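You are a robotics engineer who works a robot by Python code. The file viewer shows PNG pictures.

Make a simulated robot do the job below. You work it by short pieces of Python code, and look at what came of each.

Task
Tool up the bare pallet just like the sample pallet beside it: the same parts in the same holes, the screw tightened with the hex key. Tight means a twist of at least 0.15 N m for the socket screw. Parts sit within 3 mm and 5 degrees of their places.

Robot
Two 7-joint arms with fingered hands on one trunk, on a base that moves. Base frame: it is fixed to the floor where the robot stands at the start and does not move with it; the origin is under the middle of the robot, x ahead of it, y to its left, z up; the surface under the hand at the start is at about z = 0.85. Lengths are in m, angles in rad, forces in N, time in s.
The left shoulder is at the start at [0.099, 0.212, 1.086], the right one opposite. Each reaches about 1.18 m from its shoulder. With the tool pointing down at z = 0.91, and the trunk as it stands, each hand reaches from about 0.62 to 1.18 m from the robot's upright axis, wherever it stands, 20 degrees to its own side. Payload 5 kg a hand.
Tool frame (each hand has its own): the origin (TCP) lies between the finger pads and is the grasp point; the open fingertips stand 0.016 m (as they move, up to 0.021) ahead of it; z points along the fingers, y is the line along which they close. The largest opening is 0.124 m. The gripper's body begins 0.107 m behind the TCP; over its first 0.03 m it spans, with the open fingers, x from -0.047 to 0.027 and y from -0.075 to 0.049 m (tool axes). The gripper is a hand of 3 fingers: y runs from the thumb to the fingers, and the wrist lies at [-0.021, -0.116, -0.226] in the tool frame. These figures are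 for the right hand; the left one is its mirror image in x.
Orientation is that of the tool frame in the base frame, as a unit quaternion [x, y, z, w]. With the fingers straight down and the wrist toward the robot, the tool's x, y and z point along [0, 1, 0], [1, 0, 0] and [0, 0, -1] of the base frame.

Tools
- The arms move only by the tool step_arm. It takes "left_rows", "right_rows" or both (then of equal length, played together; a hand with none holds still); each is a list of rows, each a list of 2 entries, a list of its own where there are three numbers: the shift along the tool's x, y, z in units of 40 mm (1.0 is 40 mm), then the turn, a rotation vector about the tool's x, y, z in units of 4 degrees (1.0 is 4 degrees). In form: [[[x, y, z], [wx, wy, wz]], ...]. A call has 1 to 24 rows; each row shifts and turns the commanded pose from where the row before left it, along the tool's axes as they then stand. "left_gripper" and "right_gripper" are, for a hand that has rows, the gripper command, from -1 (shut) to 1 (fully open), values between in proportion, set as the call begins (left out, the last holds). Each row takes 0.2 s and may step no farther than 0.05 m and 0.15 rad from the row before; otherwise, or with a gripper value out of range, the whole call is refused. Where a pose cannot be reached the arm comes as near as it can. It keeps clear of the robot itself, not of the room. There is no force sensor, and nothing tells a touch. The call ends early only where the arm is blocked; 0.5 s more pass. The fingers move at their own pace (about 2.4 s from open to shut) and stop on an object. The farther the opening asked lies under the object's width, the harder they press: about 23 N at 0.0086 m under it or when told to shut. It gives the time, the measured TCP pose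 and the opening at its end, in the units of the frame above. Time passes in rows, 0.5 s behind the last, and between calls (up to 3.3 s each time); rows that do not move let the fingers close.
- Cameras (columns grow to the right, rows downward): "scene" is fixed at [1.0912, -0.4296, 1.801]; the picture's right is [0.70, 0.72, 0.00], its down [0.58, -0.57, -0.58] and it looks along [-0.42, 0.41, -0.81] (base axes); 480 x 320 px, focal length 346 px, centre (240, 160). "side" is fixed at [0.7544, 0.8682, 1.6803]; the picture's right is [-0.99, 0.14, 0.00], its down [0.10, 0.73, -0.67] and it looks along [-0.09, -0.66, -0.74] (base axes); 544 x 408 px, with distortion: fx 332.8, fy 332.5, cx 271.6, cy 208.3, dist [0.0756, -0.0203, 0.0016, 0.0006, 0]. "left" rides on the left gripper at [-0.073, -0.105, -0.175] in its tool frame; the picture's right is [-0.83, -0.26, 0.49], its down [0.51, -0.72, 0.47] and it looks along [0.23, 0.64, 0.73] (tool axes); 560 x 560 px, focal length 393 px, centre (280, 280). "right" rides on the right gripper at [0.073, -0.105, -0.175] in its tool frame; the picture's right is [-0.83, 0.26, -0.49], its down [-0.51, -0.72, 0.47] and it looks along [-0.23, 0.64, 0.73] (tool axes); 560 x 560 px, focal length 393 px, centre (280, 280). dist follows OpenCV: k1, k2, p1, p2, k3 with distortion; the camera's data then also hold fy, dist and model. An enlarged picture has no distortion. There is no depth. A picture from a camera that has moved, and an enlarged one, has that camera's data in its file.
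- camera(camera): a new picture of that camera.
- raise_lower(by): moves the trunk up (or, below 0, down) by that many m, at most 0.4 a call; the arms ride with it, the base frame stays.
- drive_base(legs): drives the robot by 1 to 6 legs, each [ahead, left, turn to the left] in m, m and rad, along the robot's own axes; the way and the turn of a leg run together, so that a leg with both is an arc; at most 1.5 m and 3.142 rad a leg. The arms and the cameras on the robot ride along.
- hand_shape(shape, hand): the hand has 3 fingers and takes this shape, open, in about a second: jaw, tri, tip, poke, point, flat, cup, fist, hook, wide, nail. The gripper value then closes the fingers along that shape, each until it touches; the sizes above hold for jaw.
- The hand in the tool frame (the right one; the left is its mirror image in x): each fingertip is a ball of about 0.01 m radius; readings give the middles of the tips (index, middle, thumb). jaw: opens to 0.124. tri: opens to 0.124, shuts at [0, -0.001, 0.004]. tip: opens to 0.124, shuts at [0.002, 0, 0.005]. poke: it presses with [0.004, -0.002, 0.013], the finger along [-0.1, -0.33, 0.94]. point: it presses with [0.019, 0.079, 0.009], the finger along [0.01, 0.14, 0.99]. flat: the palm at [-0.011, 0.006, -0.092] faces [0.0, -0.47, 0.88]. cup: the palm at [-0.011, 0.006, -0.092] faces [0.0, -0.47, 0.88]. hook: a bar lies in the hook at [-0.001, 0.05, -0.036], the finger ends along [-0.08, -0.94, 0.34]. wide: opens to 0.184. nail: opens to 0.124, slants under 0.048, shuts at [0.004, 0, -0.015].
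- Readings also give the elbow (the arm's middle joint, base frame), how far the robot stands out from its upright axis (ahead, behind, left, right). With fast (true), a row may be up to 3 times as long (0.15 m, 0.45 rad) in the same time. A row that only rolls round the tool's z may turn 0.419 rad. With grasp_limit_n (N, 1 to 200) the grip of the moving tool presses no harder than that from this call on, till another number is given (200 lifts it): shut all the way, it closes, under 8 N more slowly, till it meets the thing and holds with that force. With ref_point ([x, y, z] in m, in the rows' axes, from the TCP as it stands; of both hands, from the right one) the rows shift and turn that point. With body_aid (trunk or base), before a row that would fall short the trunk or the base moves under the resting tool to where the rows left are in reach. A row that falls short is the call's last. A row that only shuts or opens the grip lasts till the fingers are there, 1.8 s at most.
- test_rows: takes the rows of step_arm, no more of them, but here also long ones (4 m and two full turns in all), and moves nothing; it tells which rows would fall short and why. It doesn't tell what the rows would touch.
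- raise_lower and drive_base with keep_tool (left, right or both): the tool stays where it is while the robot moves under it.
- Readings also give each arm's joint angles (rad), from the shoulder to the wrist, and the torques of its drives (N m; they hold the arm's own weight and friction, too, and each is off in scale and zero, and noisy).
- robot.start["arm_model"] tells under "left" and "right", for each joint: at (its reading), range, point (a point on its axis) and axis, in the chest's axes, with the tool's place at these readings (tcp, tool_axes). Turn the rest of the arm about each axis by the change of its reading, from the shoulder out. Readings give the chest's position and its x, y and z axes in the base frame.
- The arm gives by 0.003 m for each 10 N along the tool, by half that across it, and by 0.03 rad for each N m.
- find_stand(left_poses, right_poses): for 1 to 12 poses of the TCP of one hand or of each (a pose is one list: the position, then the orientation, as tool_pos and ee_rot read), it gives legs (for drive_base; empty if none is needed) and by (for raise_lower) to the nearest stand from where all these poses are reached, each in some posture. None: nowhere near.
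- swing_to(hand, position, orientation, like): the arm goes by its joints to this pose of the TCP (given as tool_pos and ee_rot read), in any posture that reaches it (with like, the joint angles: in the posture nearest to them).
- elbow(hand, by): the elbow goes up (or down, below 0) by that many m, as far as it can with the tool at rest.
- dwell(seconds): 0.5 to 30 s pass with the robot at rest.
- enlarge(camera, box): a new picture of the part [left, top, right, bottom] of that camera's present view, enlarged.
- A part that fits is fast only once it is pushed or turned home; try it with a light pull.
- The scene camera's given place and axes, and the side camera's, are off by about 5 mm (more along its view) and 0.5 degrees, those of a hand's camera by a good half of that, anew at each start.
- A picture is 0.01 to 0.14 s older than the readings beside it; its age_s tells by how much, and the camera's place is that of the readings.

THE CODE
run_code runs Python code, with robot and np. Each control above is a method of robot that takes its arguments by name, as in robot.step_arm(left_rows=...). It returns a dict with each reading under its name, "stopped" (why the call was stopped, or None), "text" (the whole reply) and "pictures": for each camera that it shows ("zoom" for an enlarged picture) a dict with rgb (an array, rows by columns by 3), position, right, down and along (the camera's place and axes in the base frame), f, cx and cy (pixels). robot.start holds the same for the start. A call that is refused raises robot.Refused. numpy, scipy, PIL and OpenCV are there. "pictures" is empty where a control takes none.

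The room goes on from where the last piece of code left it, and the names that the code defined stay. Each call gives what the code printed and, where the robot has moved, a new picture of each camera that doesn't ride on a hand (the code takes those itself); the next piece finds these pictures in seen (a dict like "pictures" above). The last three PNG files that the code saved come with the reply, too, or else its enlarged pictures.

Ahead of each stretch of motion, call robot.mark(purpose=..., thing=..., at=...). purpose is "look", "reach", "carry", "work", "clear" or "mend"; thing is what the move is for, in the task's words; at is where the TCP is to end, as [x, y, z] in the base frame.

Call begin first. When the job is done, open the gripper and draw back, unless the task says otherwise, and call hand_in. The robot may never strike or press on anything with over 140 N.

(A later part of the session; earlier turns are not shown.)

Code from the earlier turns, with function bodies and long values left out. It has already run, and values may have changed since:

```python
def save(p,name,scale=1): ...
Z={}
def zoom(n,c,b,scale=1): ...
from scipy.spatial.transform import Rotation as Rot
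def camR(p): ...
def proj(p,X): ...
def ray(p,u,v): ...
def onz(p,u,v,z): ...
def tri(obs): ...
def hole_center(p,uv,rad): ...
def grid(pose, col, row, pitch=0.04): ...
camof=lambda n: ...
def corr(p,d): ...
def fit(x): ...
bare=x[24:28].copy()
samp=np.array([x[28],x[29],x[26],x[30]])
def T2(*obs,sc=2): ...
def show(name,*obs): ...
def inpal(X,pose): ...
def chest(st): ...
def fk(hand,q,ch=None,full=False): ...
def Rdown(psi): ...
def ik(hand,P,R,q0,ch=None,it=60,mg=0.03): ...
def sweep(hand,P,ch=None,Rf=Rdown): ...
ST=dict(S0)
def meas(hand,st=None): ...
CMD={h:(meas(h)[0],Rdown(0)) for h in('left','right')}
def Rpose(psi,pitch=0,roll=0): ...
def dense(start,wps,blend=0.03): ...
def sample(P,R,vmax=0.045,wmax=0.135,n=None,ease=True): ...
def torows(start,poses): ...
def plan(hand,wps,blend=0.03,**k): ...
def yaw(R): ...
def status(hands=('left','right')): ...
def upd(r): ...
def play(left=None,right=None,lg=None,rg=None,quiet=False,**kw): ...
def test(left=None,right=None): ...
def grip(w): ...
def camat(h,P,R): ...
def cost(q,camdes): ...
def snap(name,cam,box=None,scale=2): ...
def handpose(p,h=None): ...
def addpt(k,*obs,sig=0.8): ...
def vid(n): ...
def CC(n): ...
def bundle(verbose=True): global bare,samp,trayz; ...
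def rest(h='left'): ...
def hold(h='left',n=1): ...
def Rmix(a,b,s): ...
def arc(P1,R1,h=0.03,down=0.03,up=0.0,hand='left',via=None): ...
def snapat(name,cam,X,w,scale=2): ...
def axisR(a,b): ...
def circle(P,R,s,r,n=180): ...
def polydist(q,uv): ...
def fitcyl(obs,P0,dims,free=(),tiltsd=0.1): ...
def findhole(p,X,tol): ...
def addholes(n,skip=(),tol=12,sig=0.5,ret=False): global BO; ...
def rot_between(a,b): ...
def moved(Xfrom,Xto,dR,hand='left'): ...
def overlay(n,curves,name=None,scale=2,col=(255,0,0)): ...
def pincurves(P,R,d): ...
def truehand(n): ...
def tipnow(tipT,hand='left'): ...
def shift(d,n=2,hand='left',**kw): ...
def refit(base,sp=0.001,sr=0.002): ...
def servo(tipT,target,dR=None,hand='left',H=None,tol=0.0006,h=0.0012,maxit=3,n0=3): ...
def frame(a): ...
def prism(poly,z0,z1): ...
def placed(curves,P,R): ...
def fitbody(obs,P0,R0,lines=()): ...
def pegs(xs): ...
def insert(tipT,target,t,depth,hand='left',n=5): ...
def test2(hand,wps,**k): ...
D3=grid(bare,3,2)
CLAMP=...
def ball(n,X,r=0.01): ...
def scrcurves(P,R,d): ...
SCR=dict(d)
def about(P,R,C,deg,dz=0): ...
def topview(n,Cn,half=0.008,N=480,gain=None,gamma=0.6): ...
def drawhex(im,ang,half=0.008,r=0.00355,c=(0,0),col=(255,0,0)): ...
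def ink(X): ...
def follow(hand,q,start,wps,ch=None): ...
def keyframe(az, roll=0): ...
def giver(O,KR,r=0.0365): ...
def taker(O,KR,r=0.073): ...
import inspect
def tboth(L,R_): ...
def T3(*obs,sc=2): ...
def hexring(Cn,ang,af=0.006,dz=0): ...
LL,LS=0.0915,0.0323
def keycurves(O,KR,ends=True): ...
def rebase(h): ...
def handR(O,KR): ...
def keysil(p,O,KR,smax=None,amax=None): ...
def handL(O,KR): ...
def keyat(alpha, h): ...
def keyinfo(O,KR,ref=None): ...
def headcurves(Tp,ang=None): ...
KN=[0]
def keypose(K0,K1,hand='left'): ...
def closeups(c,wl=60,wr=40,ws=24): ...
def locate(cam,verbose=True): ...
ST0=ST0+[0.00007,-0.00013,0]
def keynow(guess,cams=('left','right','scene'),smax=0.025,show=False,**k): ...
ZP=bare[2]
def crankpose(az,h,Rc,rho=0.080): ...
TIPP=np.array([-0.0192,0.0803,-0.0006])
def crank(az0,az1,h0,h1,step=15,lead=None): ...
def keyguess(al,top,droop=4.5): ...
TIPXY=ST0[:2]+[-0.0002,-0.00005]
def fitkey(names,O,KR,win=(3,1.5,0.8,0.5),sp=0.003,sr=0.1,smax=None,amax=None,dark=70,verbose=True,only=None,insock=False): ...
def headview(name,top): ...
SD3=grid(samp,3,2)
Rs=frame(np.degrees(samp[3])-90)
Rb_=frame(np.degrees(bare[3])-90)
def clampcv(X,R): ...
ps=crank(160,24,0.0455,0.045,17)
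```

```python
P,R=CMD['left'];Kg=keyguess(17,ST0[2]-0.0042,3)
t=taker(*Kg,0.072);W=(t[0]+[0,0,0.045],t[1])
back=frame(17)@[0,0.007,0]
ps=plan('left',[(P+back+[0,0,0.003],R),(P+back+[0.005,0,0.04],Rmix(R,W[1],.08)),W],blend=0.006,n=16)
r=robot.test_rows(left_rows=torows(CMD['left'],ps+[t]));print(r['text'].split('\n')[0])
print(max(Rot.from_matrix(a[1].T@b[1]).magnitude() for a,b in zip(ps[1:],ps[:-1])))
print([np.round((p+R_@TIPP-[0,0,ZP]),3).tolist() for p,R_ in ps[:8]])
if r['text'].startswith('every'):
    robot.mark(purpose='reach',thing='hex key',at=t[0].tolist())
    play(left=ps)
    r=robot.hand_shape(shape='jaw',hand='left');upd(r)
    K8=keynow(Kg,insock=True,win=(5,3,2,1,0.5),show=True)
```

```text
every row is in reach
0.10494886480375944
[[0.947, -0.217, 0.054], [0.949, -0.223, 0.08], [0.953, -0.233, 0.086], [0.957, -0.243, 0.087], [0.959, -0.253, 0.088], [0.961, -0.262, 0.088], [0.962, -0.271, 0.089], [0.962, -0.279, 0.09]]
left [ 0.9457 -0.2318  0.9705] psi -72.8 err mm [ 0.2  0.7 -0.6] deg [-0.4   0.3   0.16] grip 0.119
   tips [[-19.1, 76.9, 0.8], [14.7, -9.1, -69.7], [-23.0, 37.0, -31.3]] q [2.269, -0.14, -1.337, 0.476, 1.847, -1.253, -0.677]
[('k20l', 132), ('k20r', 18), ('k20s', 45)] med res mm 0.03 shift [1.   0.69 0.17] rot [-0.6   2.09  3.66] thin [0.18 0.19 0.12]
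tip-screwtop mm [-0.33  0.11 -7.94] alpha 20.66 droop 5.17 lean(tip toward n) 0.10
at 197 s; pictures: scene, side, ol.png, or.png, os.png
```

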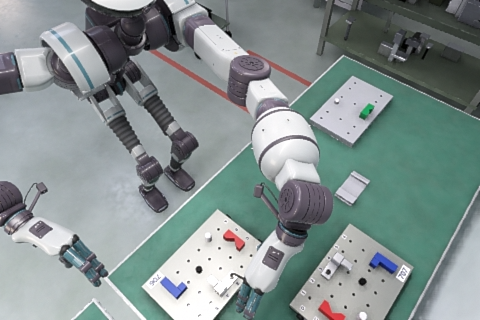

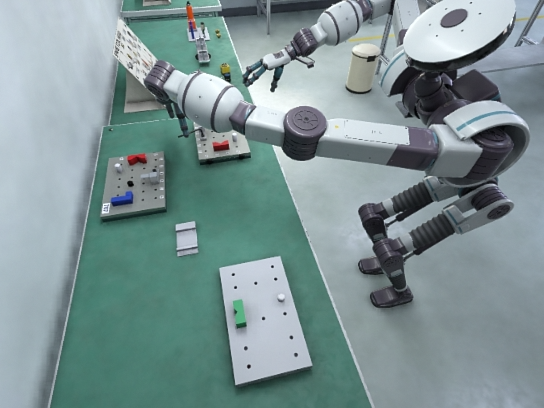

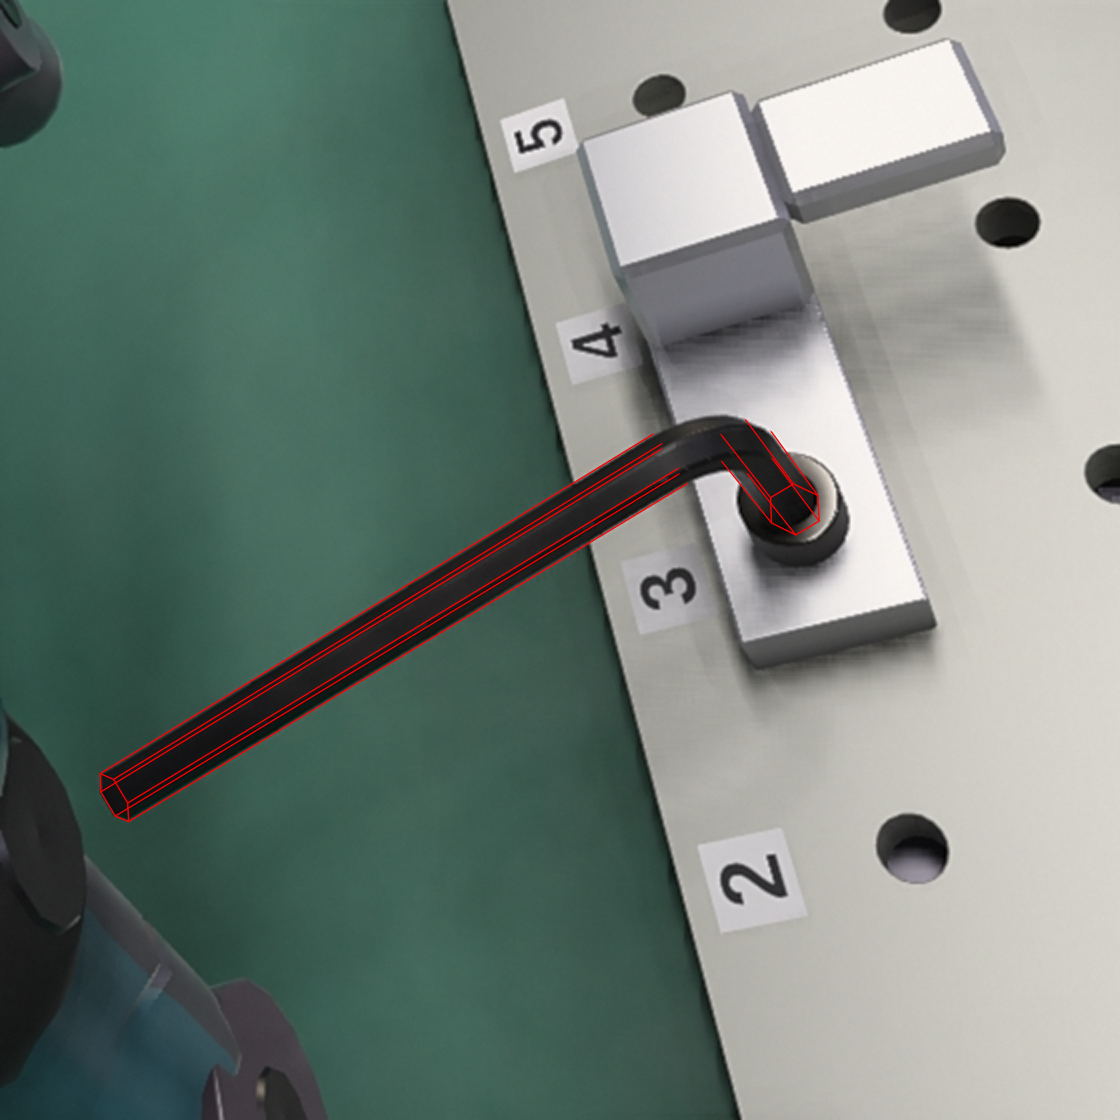

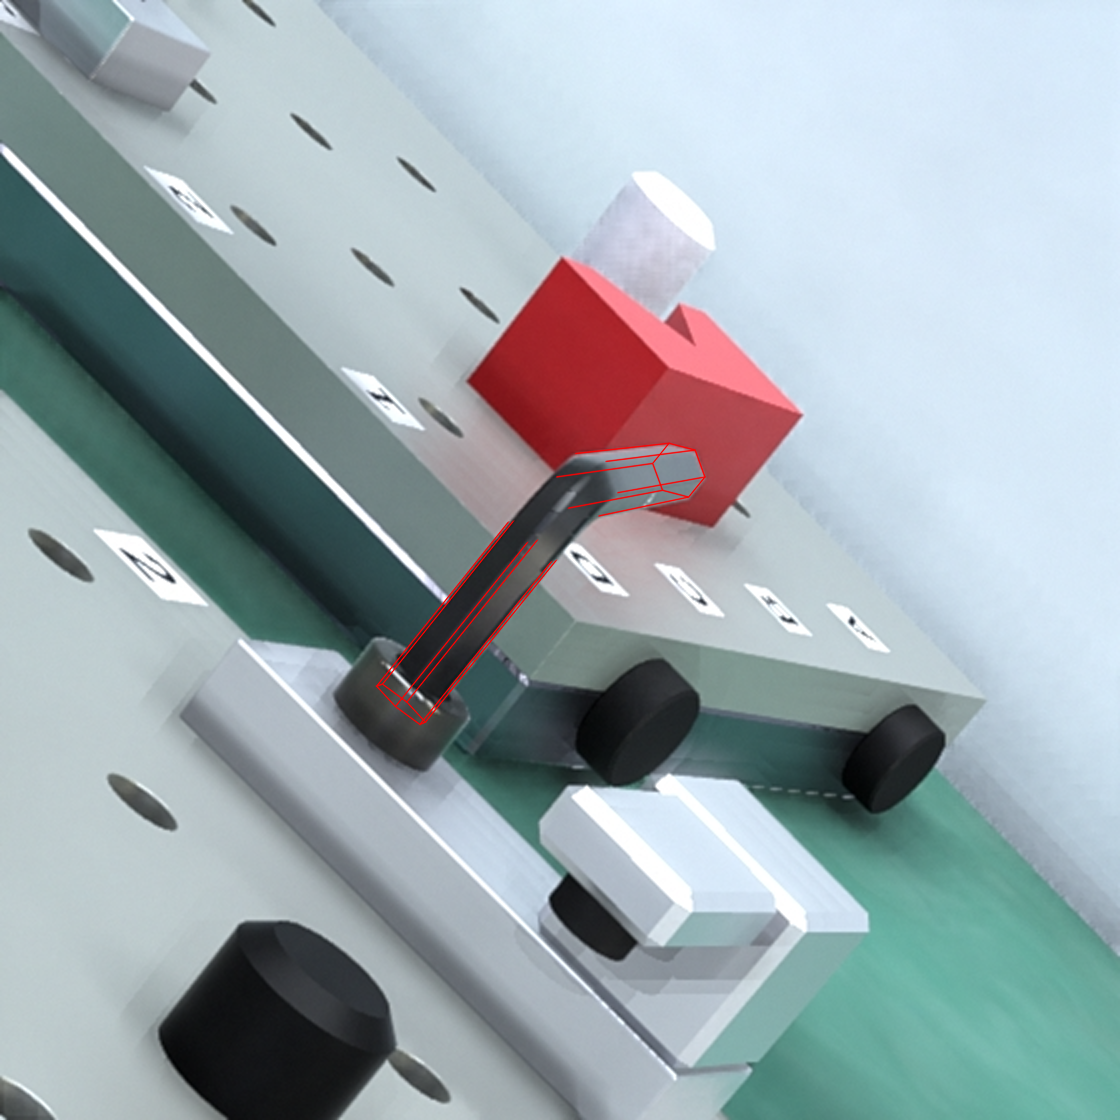

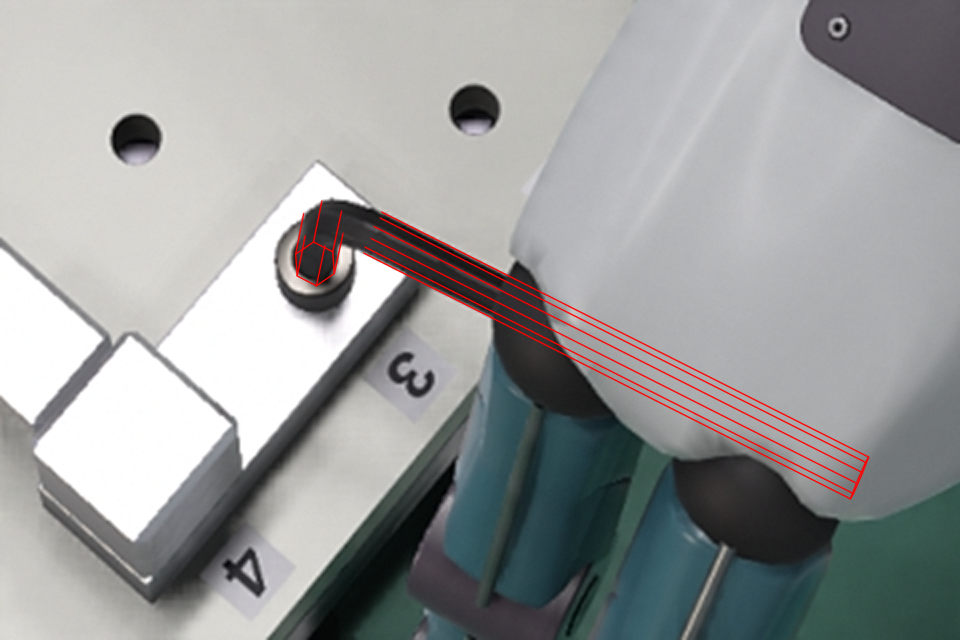

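```python
t=taker(*K8,0.0715)
H=truehand(locate('left',False));dl=CMD['left'][0]-H[0];print(dl*1000)
tg=(t[0]+0.5*dl+0.002*t[1][:,1]-0.0005*t[1][:,2],t[1])
play(left=plan('left',[(tg[0]+[0,0,0.022],tg[1]),tg],blend=0.01,n=9),lg=grip(0.022),grasp_limit_n=14)
K9=keynow(K8,insock=True)
H=truehand(locate('left',False));print('key corner in hand',H[1].T@(K9[0]-H[0])*1000,'\n',H[1].T@K9[1])
tips=[H[0]+H[1]@np.array(t_) for t_ in ST['left_fingertips']]
for c in 'lr':overlay('k%d%s'%(KN[0],c),keycurves(*K9)+[ball('k%d%s'%(KN[0],c),t_) for t_ in tips],name='o'+c)
```

```text
[-0.4669 -0.7306  0.8144]
left [ 0.9467 -0.2292  0.9243] psi -69.5 err mm [ 1.7  0.7 -0.2] deg [-0.44 -0.03 -0.11] grip 0.0251
   tips [[-9.0, 20.2, 4.8], [16.3, 20.8, 5.3], [0.1, -24.2, 3.2]] q [2.206, -0.103, -1.335, 0.543, 1.808, -1.196, -0.6]
[('k21l', 114), ('k21r', 27), ('k21s', 57)] med res mm 0.03 shift [-0.12 -0.04 -0.27] rot [ 0.06 -0.24  0.05] thin [0.16 0.22 0.12]
tip-screwtop mm [-0.31  0.09 -8.22] alpha 20.71 droop 4.93 lean(tip toward n) 0.07
key corner in hand [-73.2259  -2.1808   5.6107] 
 [[ 1.      0.0069 -0.0039]
 [-0.0039 -0.0091 -1.    ]
 [-0.007   0.9999 -0.0091]]
at 199 s; pictures: scene, side, ol.png, or.png
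```

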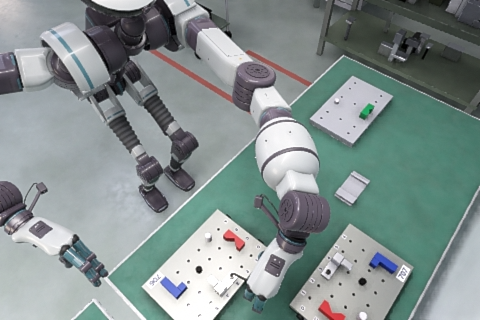

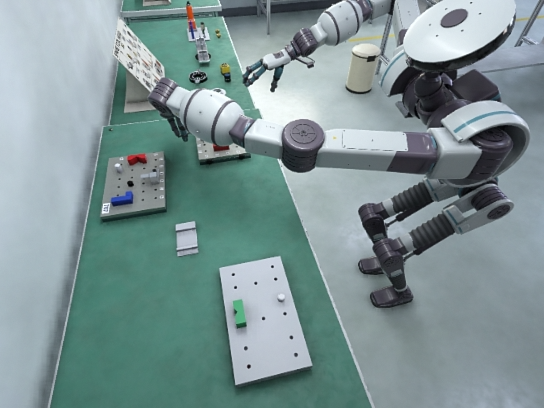

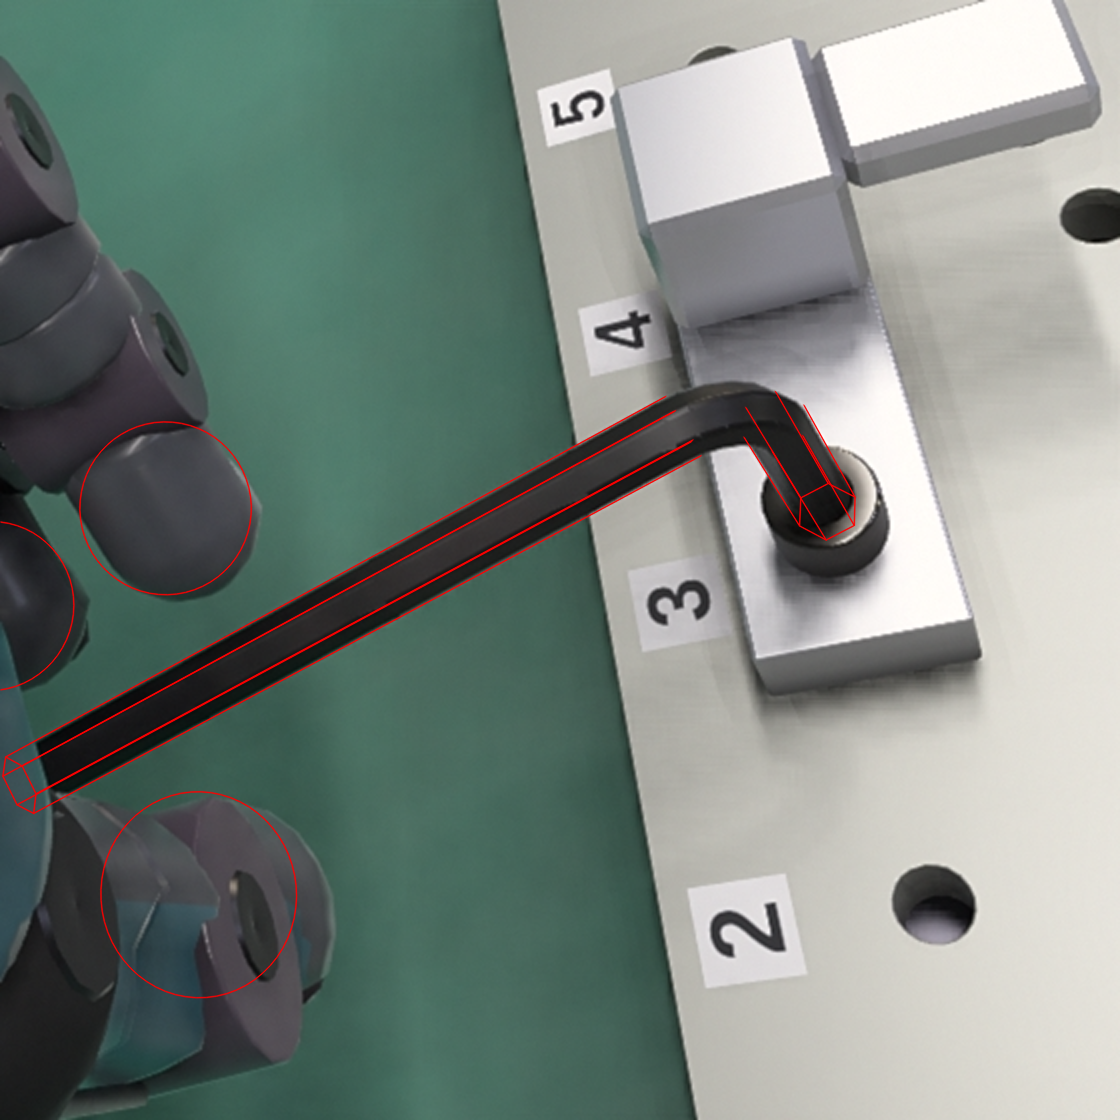

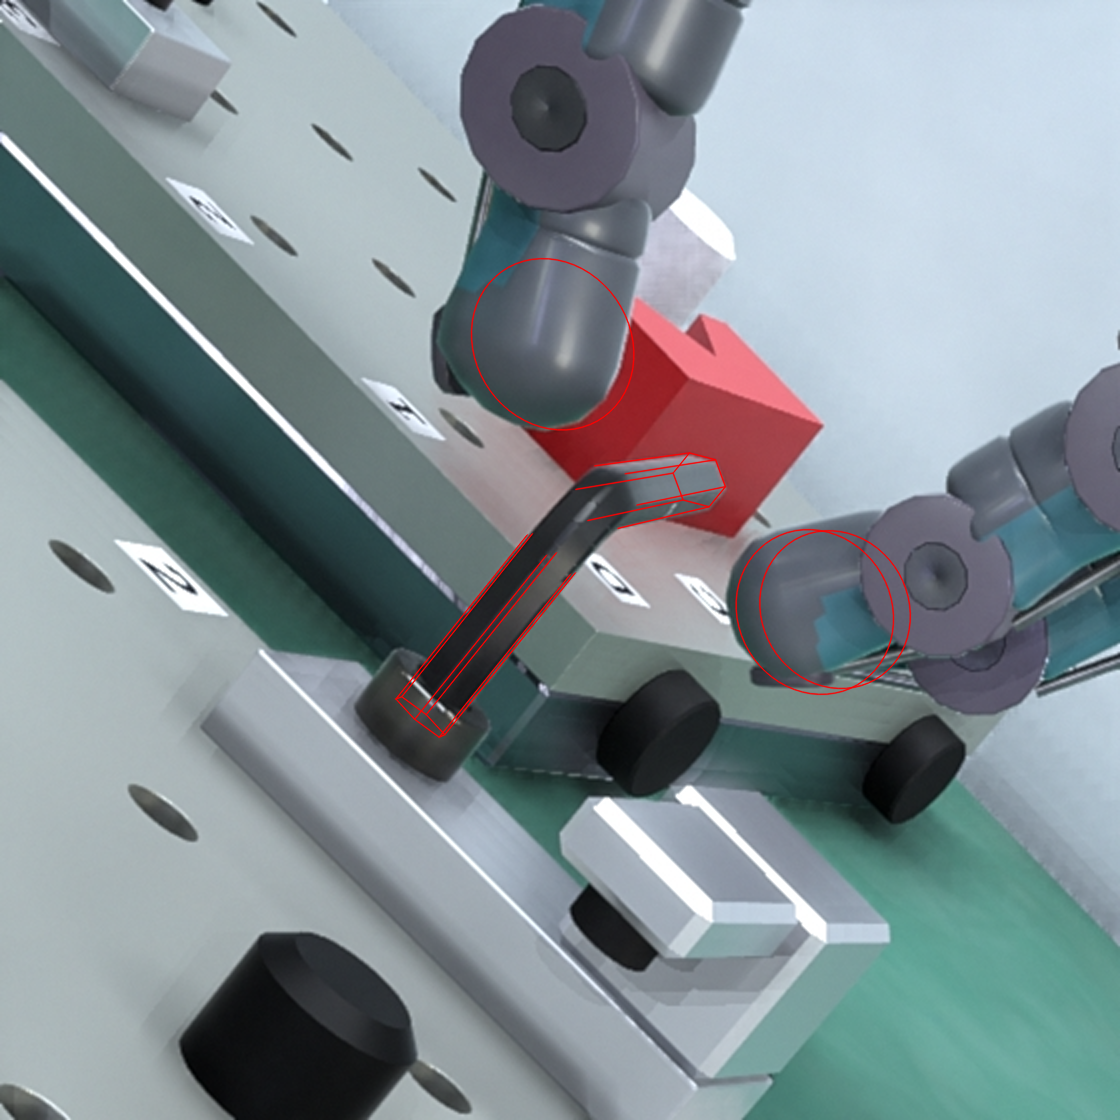

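```python
P,R=CMD['left']
play(left=plan('left',[(P+R@[-0.002,0,0.001],R)],n=2)+[(P+R@[-0.002,0,0.001],R)],lg=-1,grasp_limit_n=14)
K10=keynow(K9,insock=True)
def inhand(K):
    H=truehand(locate('left',False));k=(H[1].T@(K[0]-H[0]),H[1].T@K[1])
    print('corner in hand',(k[0]*1000).round(1),'rot',Rot.from_matrix(k[1]@np.array([[1,0,0],[0,0,-1],[0,1,0]]).T).as_rotvec(degrees=True).round(1),'hand-cmd',((H[0]-CMD['left'][0])*1000).round(1));return k
KinL=inhand(K10)
for c in 'lr':overlay('k%d%s'%(KN[0],c),keycurves(*K10),name='o'+c)
```

```text
left [ 0.9457 -0.2299  0.9228] psi -69.2 err mm [ 2.6  0.7 -0.9] deg [-0.55 -0.05  0.12] grip 0.0
   tips [[-9.5, 7.7, 6.9], [16.4, 6.8, 5.4], [0.0, -15.9, 3.9]] q [2.203, -0.096, -1.337, 0.562, 1.805, -1.192, -0.59]
[('k22l', 87), ('k22r', 23), ('k22s', 58)] med res mm 0.03 shift [-0.33  0.12  0.18] rot [-0.12 -0.61  1.95] thin [0.17 0.16 0.12]
tip-screwtop mm [-0.26  0.06 -8.07] alpha 22.64 droop 4.41 lean(tip toward n) -0.27
corner in hand [-72.1  -2.2   4.4] rot [-0.   0.9 -2.1] hand-cmd [ 2.4  1.1 -0. ]
at 200 s; pictures: scene, side, ol.png, or.png
```

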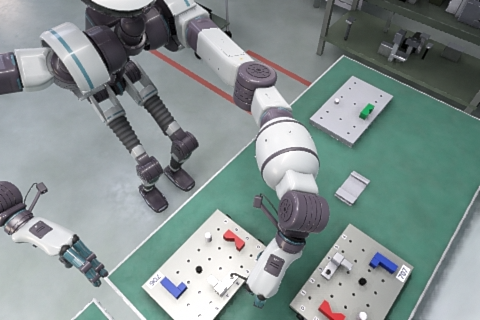

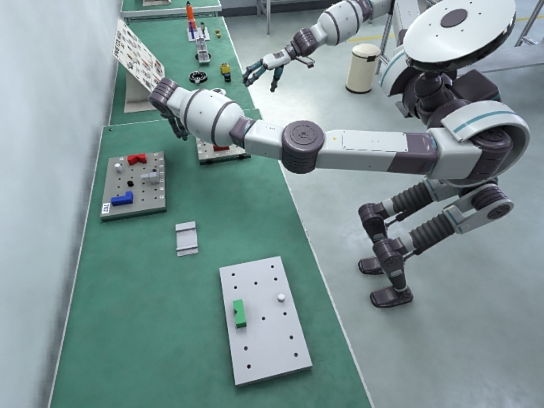

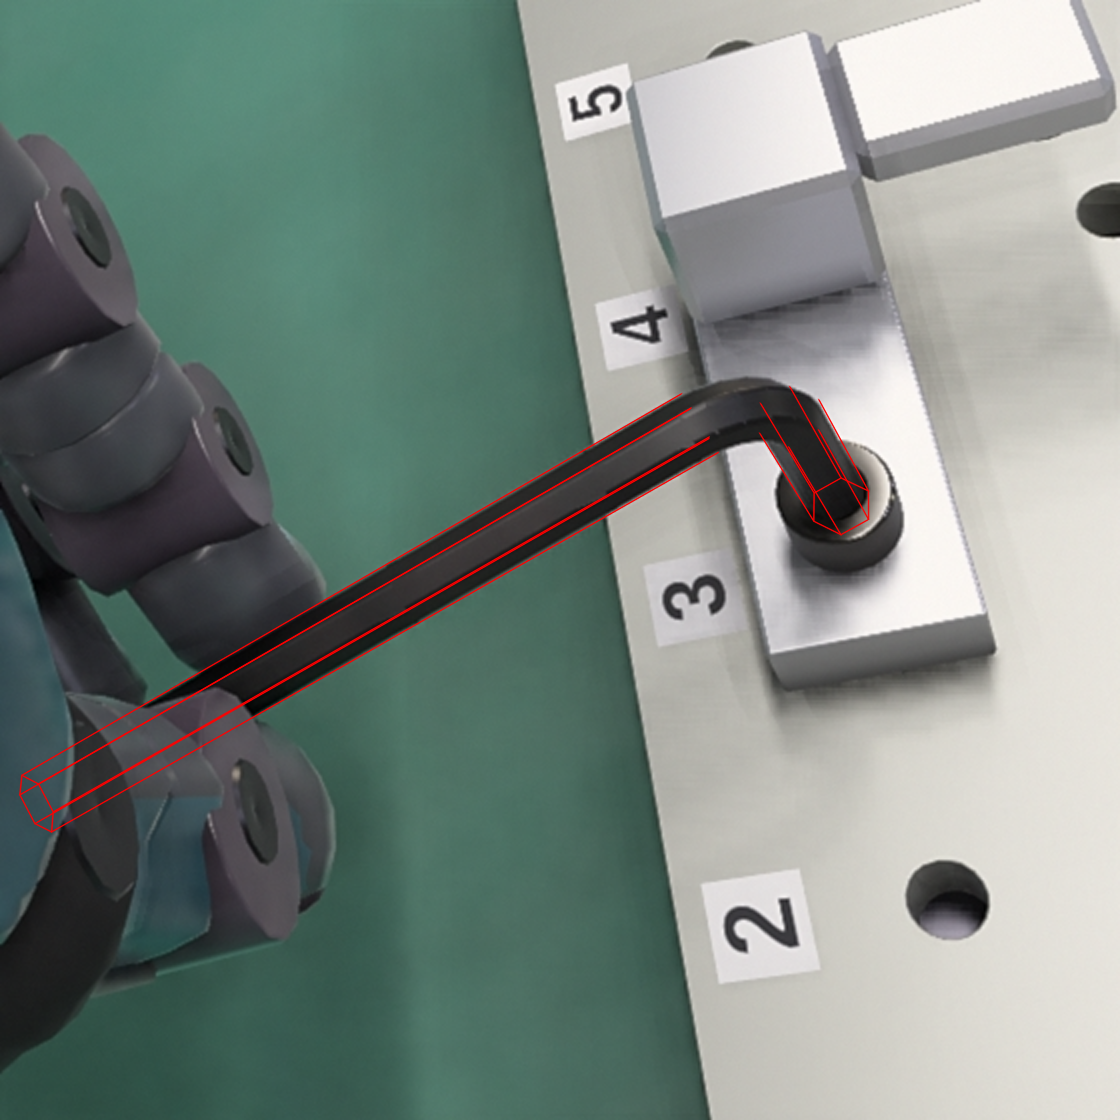

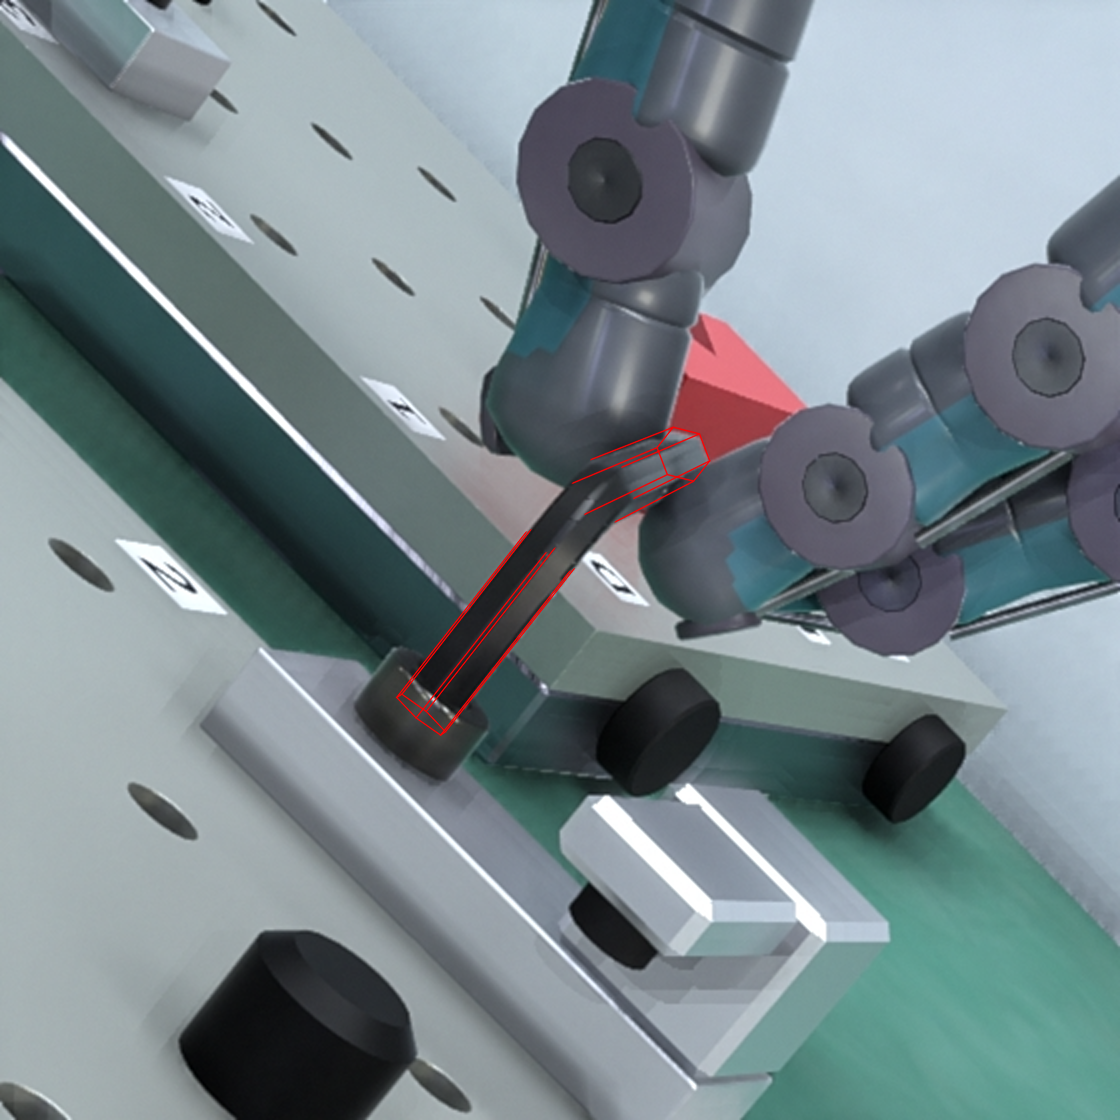

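```python
TOP=ST0[2]-0.00415
def keyin(al,droop=0,depth=0.0041,top=None):
    KR=keyframe(al,90);KR=Rot.from_rotvec(KR[:,2]*np.radians(droop)).as_matrix()@KR
    return np.r_[TIPXY,(top or TOP)-depth]-LS*KR[:,1],KR
ps=[keypose(K10,keyin(22.6+(8.5-22.6)*u,4.4+(0.7-4.4)*min(1,1.5*u))) for u in(0.12,0.4,0.7,0.92,1)]
r=robot.test_rows(left_rows=torows(CMD['left'],ps));print(r['text'].split('\n')[0])
if r['text'].startswith('every'):
    robot.mark(purpose='work',thing='socket screw',at=ps[-1][0].tolist())
    play(left=ps)
    K11=keynow(keyin(8.5,0.7),insock=True);KinL=inhand(K11)
    for c in 'lr':overlay('k%d%s'%(KN[0],c),keycurves(*K11),name='o'+c)
```

```text
every row is in reach
left [ 0.9447 -0.2441  0.9284] psi -81.5 err mm [-0.   4.4  0.4] deg [-0.62 -0.05  1.97] grip 0.0023
   tips [[-8.2, 6.7, 5.3], [16.1, 8.3, 3.4], [-0.9, -13.3, 3.3]] q [2.246, -0.288, -1.272, 0.192, 1.845, -1.314, -0.988]
[('k23l', 86), ('k23r', 54), ('k23s', 24)] med res mm 0.07 shift [0.19 1.43 0.79] rot [-2.71  1.12 -0.55] thin [ 0.12  0.22 -0.13]
tip-screwtop mm [-0.64 -0.13 -7.41] alpha 7.89 droop 2.19 lean(tip toward n) -2.52
corner in hand [-70.   -2.1   4.2] rot [-2.4 -0.8  0.4] hand-cmd [0.5 4.  1.1]
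at 202 s; pictures: scene, side, ol.png, or.png
```

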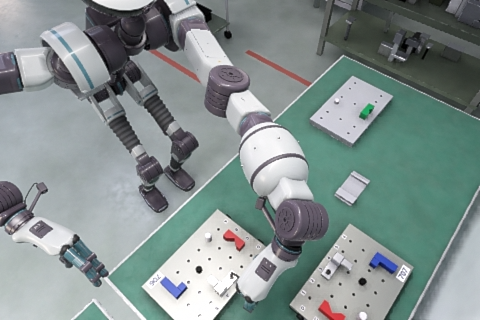

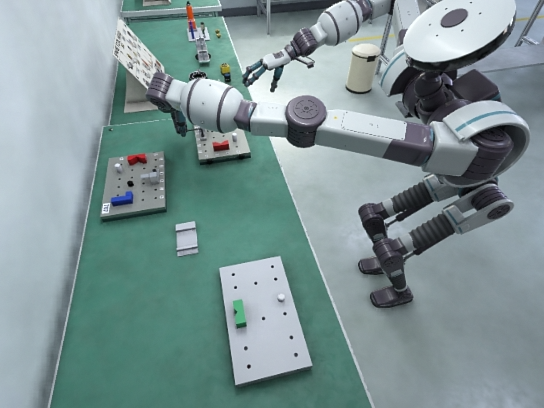

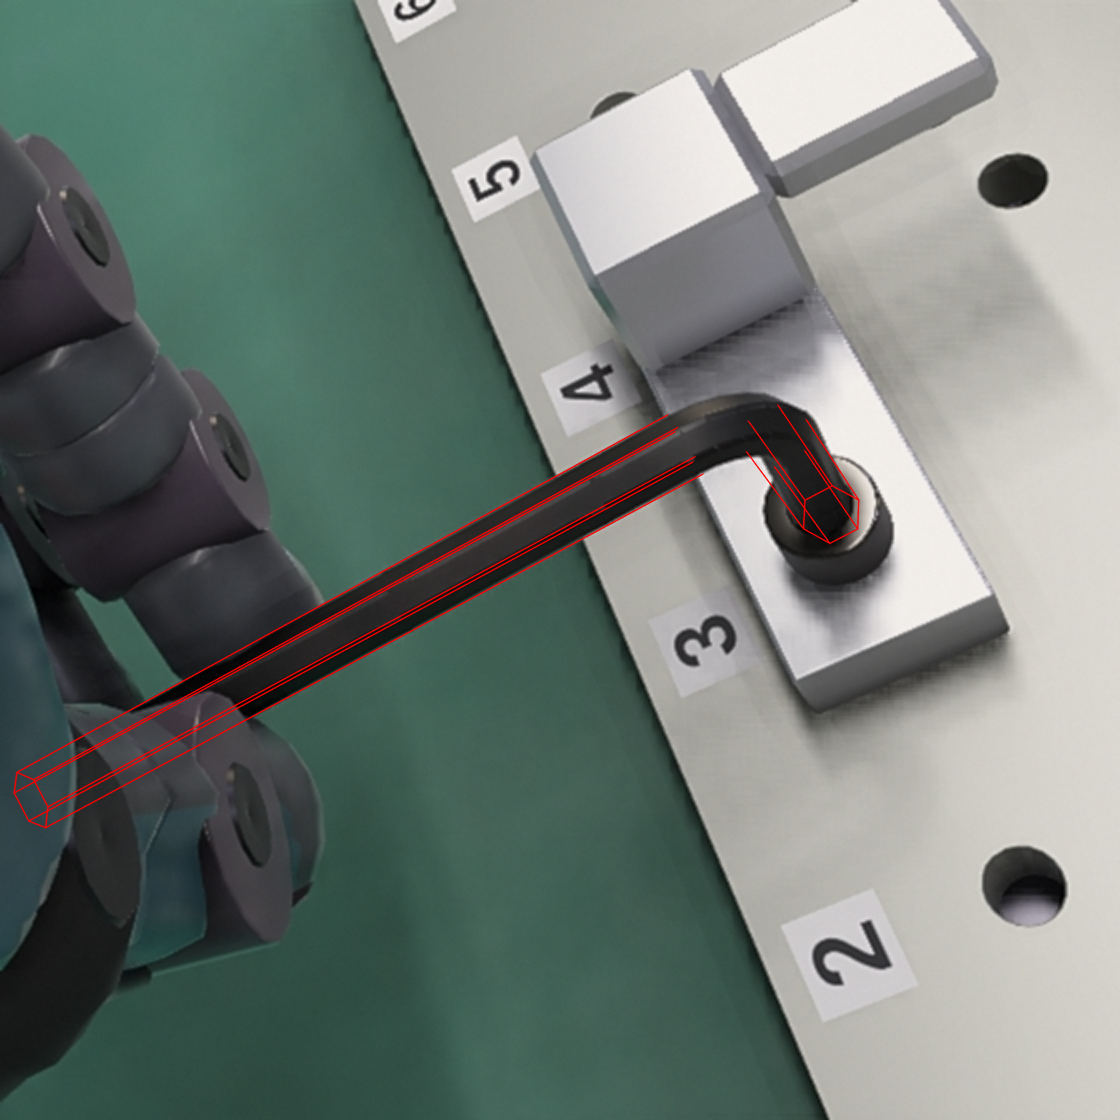

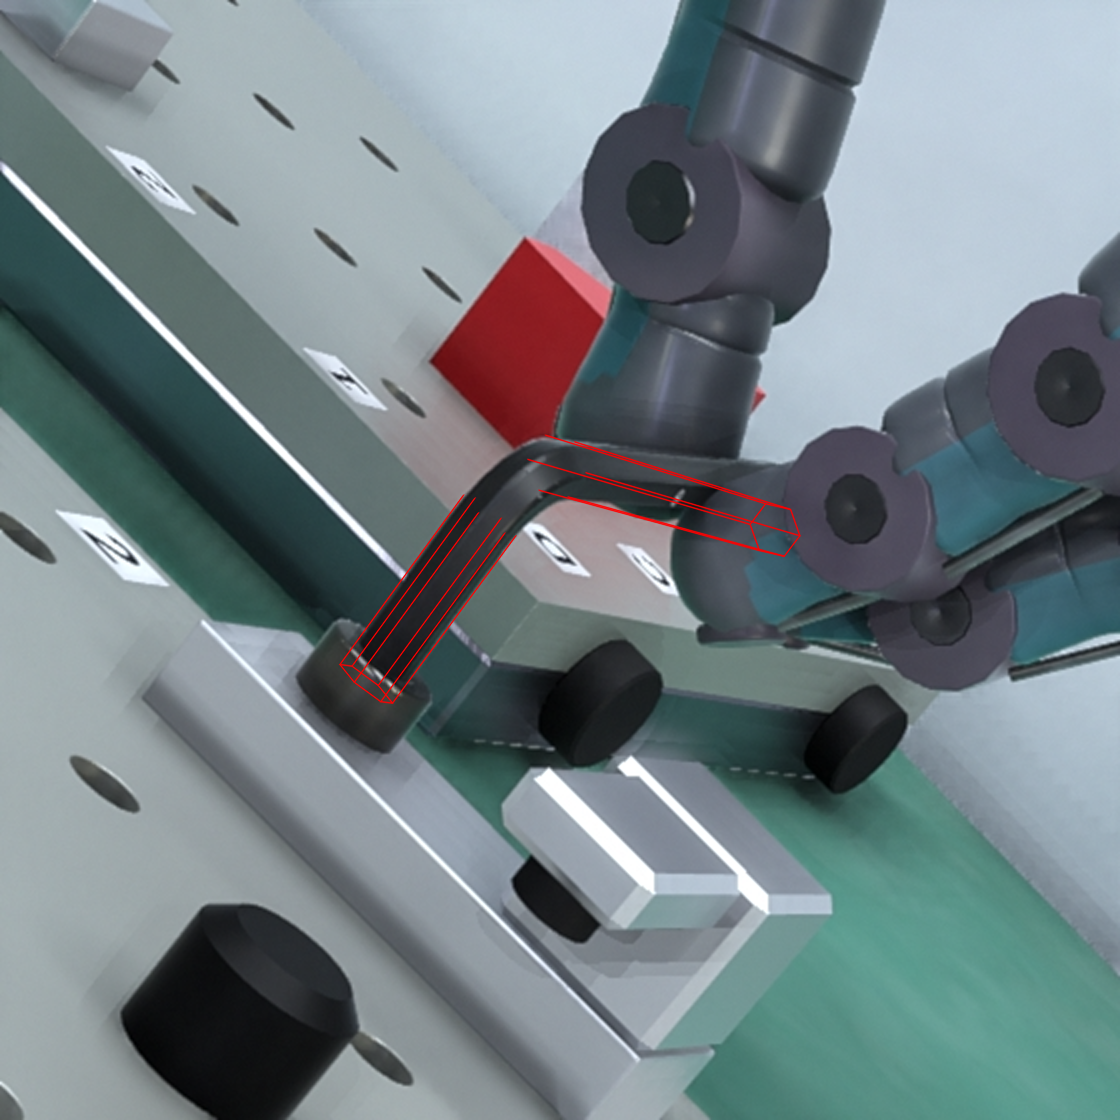

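```python
ps=[keypose(K10,keyin(al,0.5,d)) for al,d in((11,0.0041),(12.5,0.002),(13,-0.002),(13.5,-0.0055),(14,-0.0065))]
robot.mark(purpose='work',thing='hex key',at=ps[-1][0].tolist())
play(left=ps)
K12=keynow(keyin(12.5,0.5,-0.0065),smax=None,win=(5,3,1.5,0.8,0.5));KinL=inhand(K12)
for c in 'lr':overlay('k%d%s'%(KN[0],c),keycurves(*K12),name='o'+c)
```

```text
Traceback (most recent call last):
  File "code134", line 3, in <module>
    play(left=ps)
    ~~~~^^^^^^^^^
  File "code12", line 69, in play
    r=robot.step_arm(**a);upd(r)
Refused: row 1 steps farther than a row can; nothing moved
at 202 s; pictures: scene, side
```

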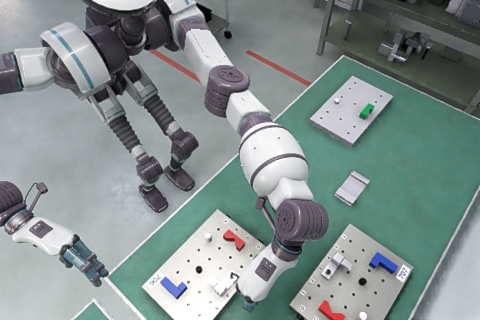

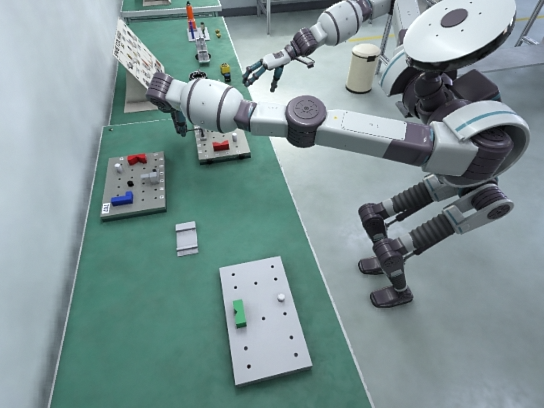

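```python
Kc=keyin(8.5,0.7)
ps=[keypose(Kc,keyin(al,0.5,d)) for al,d in((11,0.0041),(12.5,0.002),(13,-0.002),(13.5,-0.0055),(14,-0.0065))]
print([((p-CMD['left'][0])*1000).round(1).tolist() for p,_ in ps])
play(left=ps)
K12=keynow(keyin(12.5,0.5,-0.0065),smax=None,win=(5,3,1.5,0.8,0.5));KinL=inhand(K12)
for c in 'lr':overlay('k%d%s'%(KN[0],c),keycurves(*K12),name='o'+c)
```

```text
[[-0.4, 3.0, 0.2], [-0.7, 4.8, 2.3], [-0.8, 5.4, 6.3], [-0.9, 6.0, 9.8], [-1.0, 6.6, 10.8]]
left [ 0.9414 -0.2403  0.9355] psi -76.1 err mm [-2.4  1.6 -3.4] deg [-0.16  0.38  1.87] grip 0.0023
   tips [[-8.4, 7.9, 5.1], [16.3, 6.5, 4.2], [-0.9, -13.3, 3.3]] q [2.239, -0.14, -1.368, 0.504, 1.852, -1.225, -0.733]
[('k24l', 100), ('k24r', 31), ('k24s', 49)] med res mm 0.05 shift [ -3.64  -0.57 -10.18] rot [ 1.16 -6.53  1.78] thin [0.17 0.32 0.08]
tip-screwtop mm [-0.17  0.08 -7.64] alpha 14.30 droop -6.12 lean(tip toward n) -0.39
corner in hand [-71.5  -2.6  12. ] rot [-0.7  7.6 -0.6] hand-cmd [-1.8  1.8 -2.5]
at 203 s; pictures: scene, side, ol.png, or.png
```

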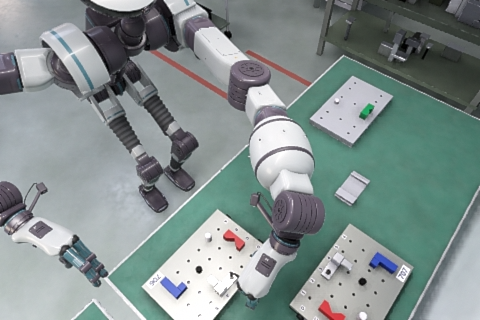

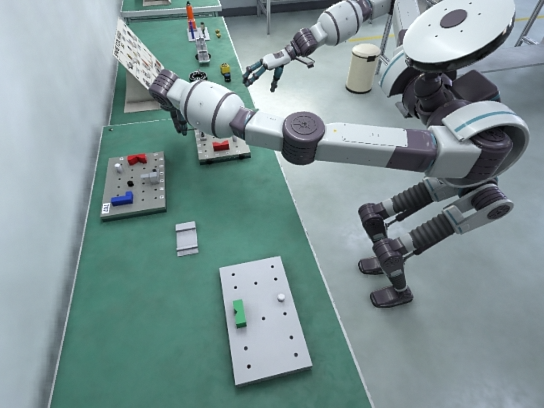

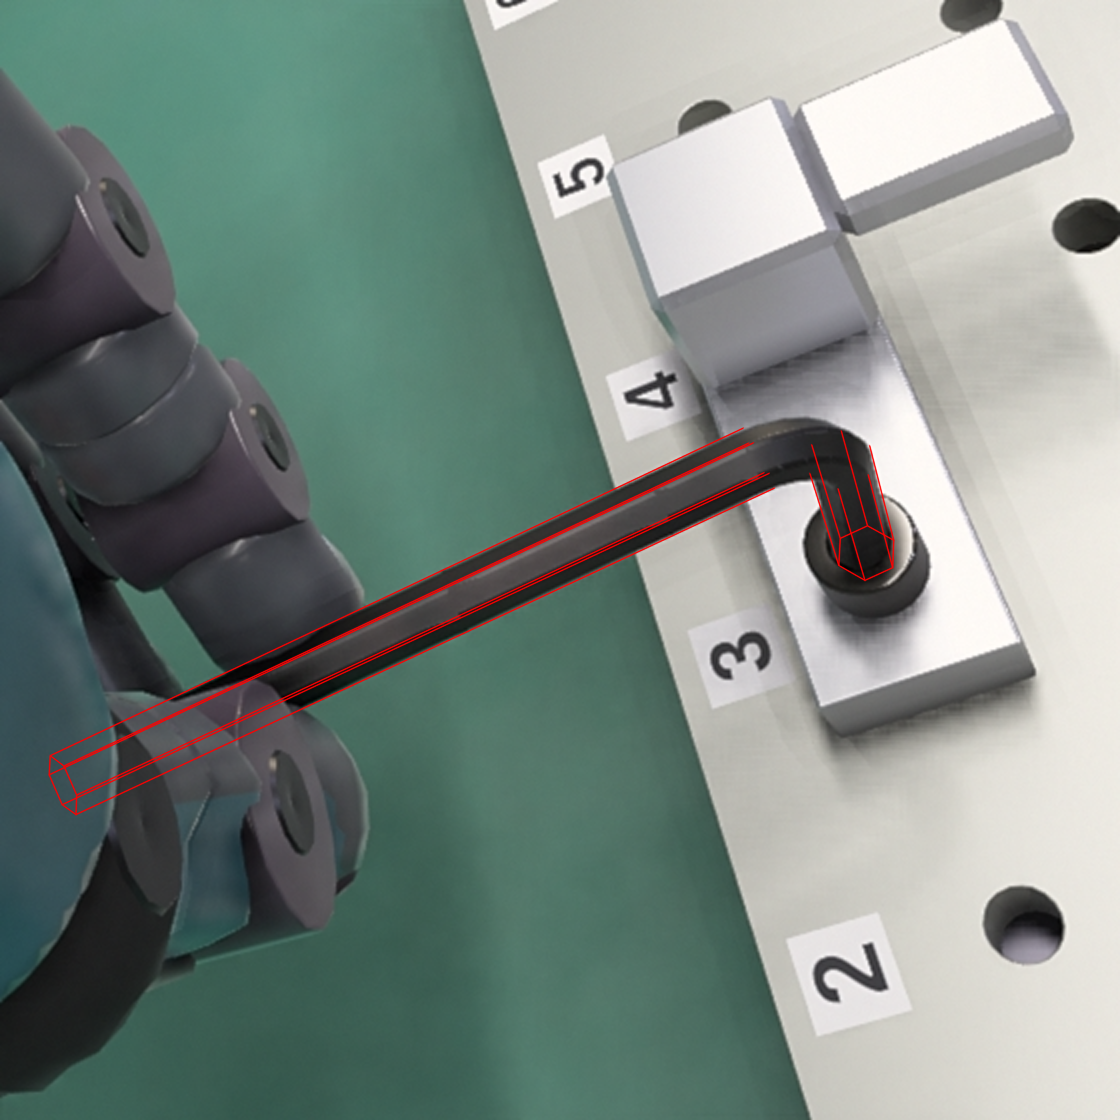

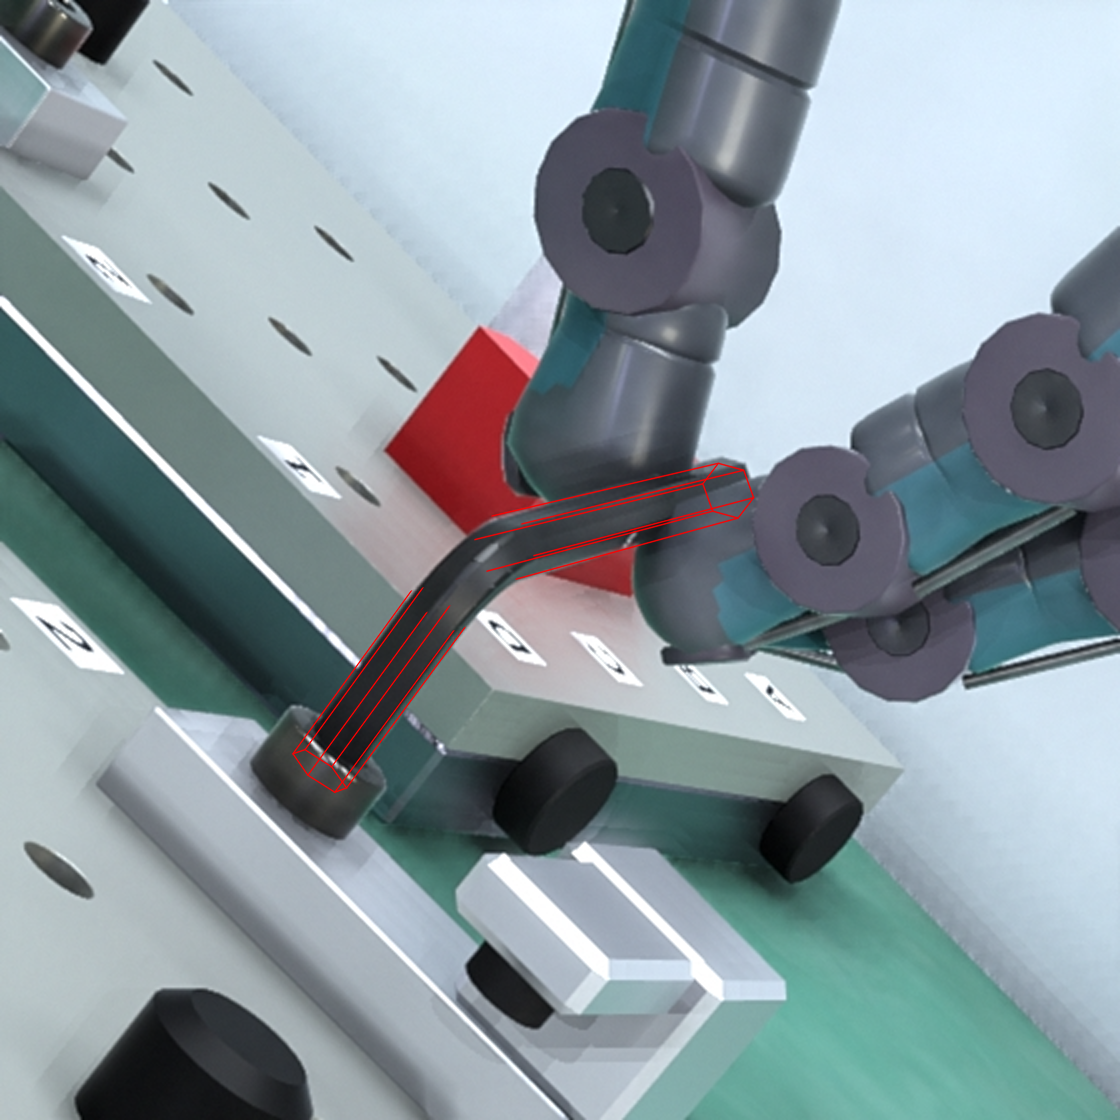

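```python
for n in('k20l','k21l','k22l','k23l','k24l'):
    s=Z[n]['st'];print(n,s['left_joint angles'],s['left_joint torques'],s['left_tool_pos'])
for i in range(4):
    r=robot.camera(camera='left');print(r.get('left_joint torques'))
snapat('m1','right',D3+[0,0,0.014],70,0);overlay('m1',clampcv(D3,Rb_)+headcurves(D3+[0,0,0.0203]),name='o2')
snapat('m2','left',D3+[0,0,0.02],50)
```

```text
k20l [2.269, -0.138, -1.337, 0.478, 1.845, -1.251, -0.675] [47.42, 1.58, 7.24, 3.87, 1.26, 0.88, 0.44] [0.9457, -0.2317, 0.9702]
k21l [2.206, -0.103, -1.335, 0.543, 1.808, -1.196, -0.6] [48.58, -0.82, 9.17, 3.5, 1.33, 1.01, 0.4] [0.9467, -0.2292, 0.9243]
k22l [2.203, -0.096, -1.337, 0.562, 1.805, -1.192, -0.59] [49.02, -1.25, 10.17, 3.86, 1.38, 0.66, 0.55] [0.9457, -0.2299, 0.9228]
k23l [2.246, -0.288, -1.272, 0.192, 1.845, -1.314, -0.988] [45.64, -1.49, 3.75, 6.42, 1.72, 0.08, 0.74] [0.9447, -0.2441, 0.9284]
k24l [2.239, -0.14, -1.368, 0.504, 1.852, -1.225, -0.733] [52.1, 2.42, 9.4, 1.01, 1.09, 1.38, 0.28] [0.9414, -0.2403, 0.9355]
None
None
None
None
at 203 s; pictures: o2.png, m2.png
```

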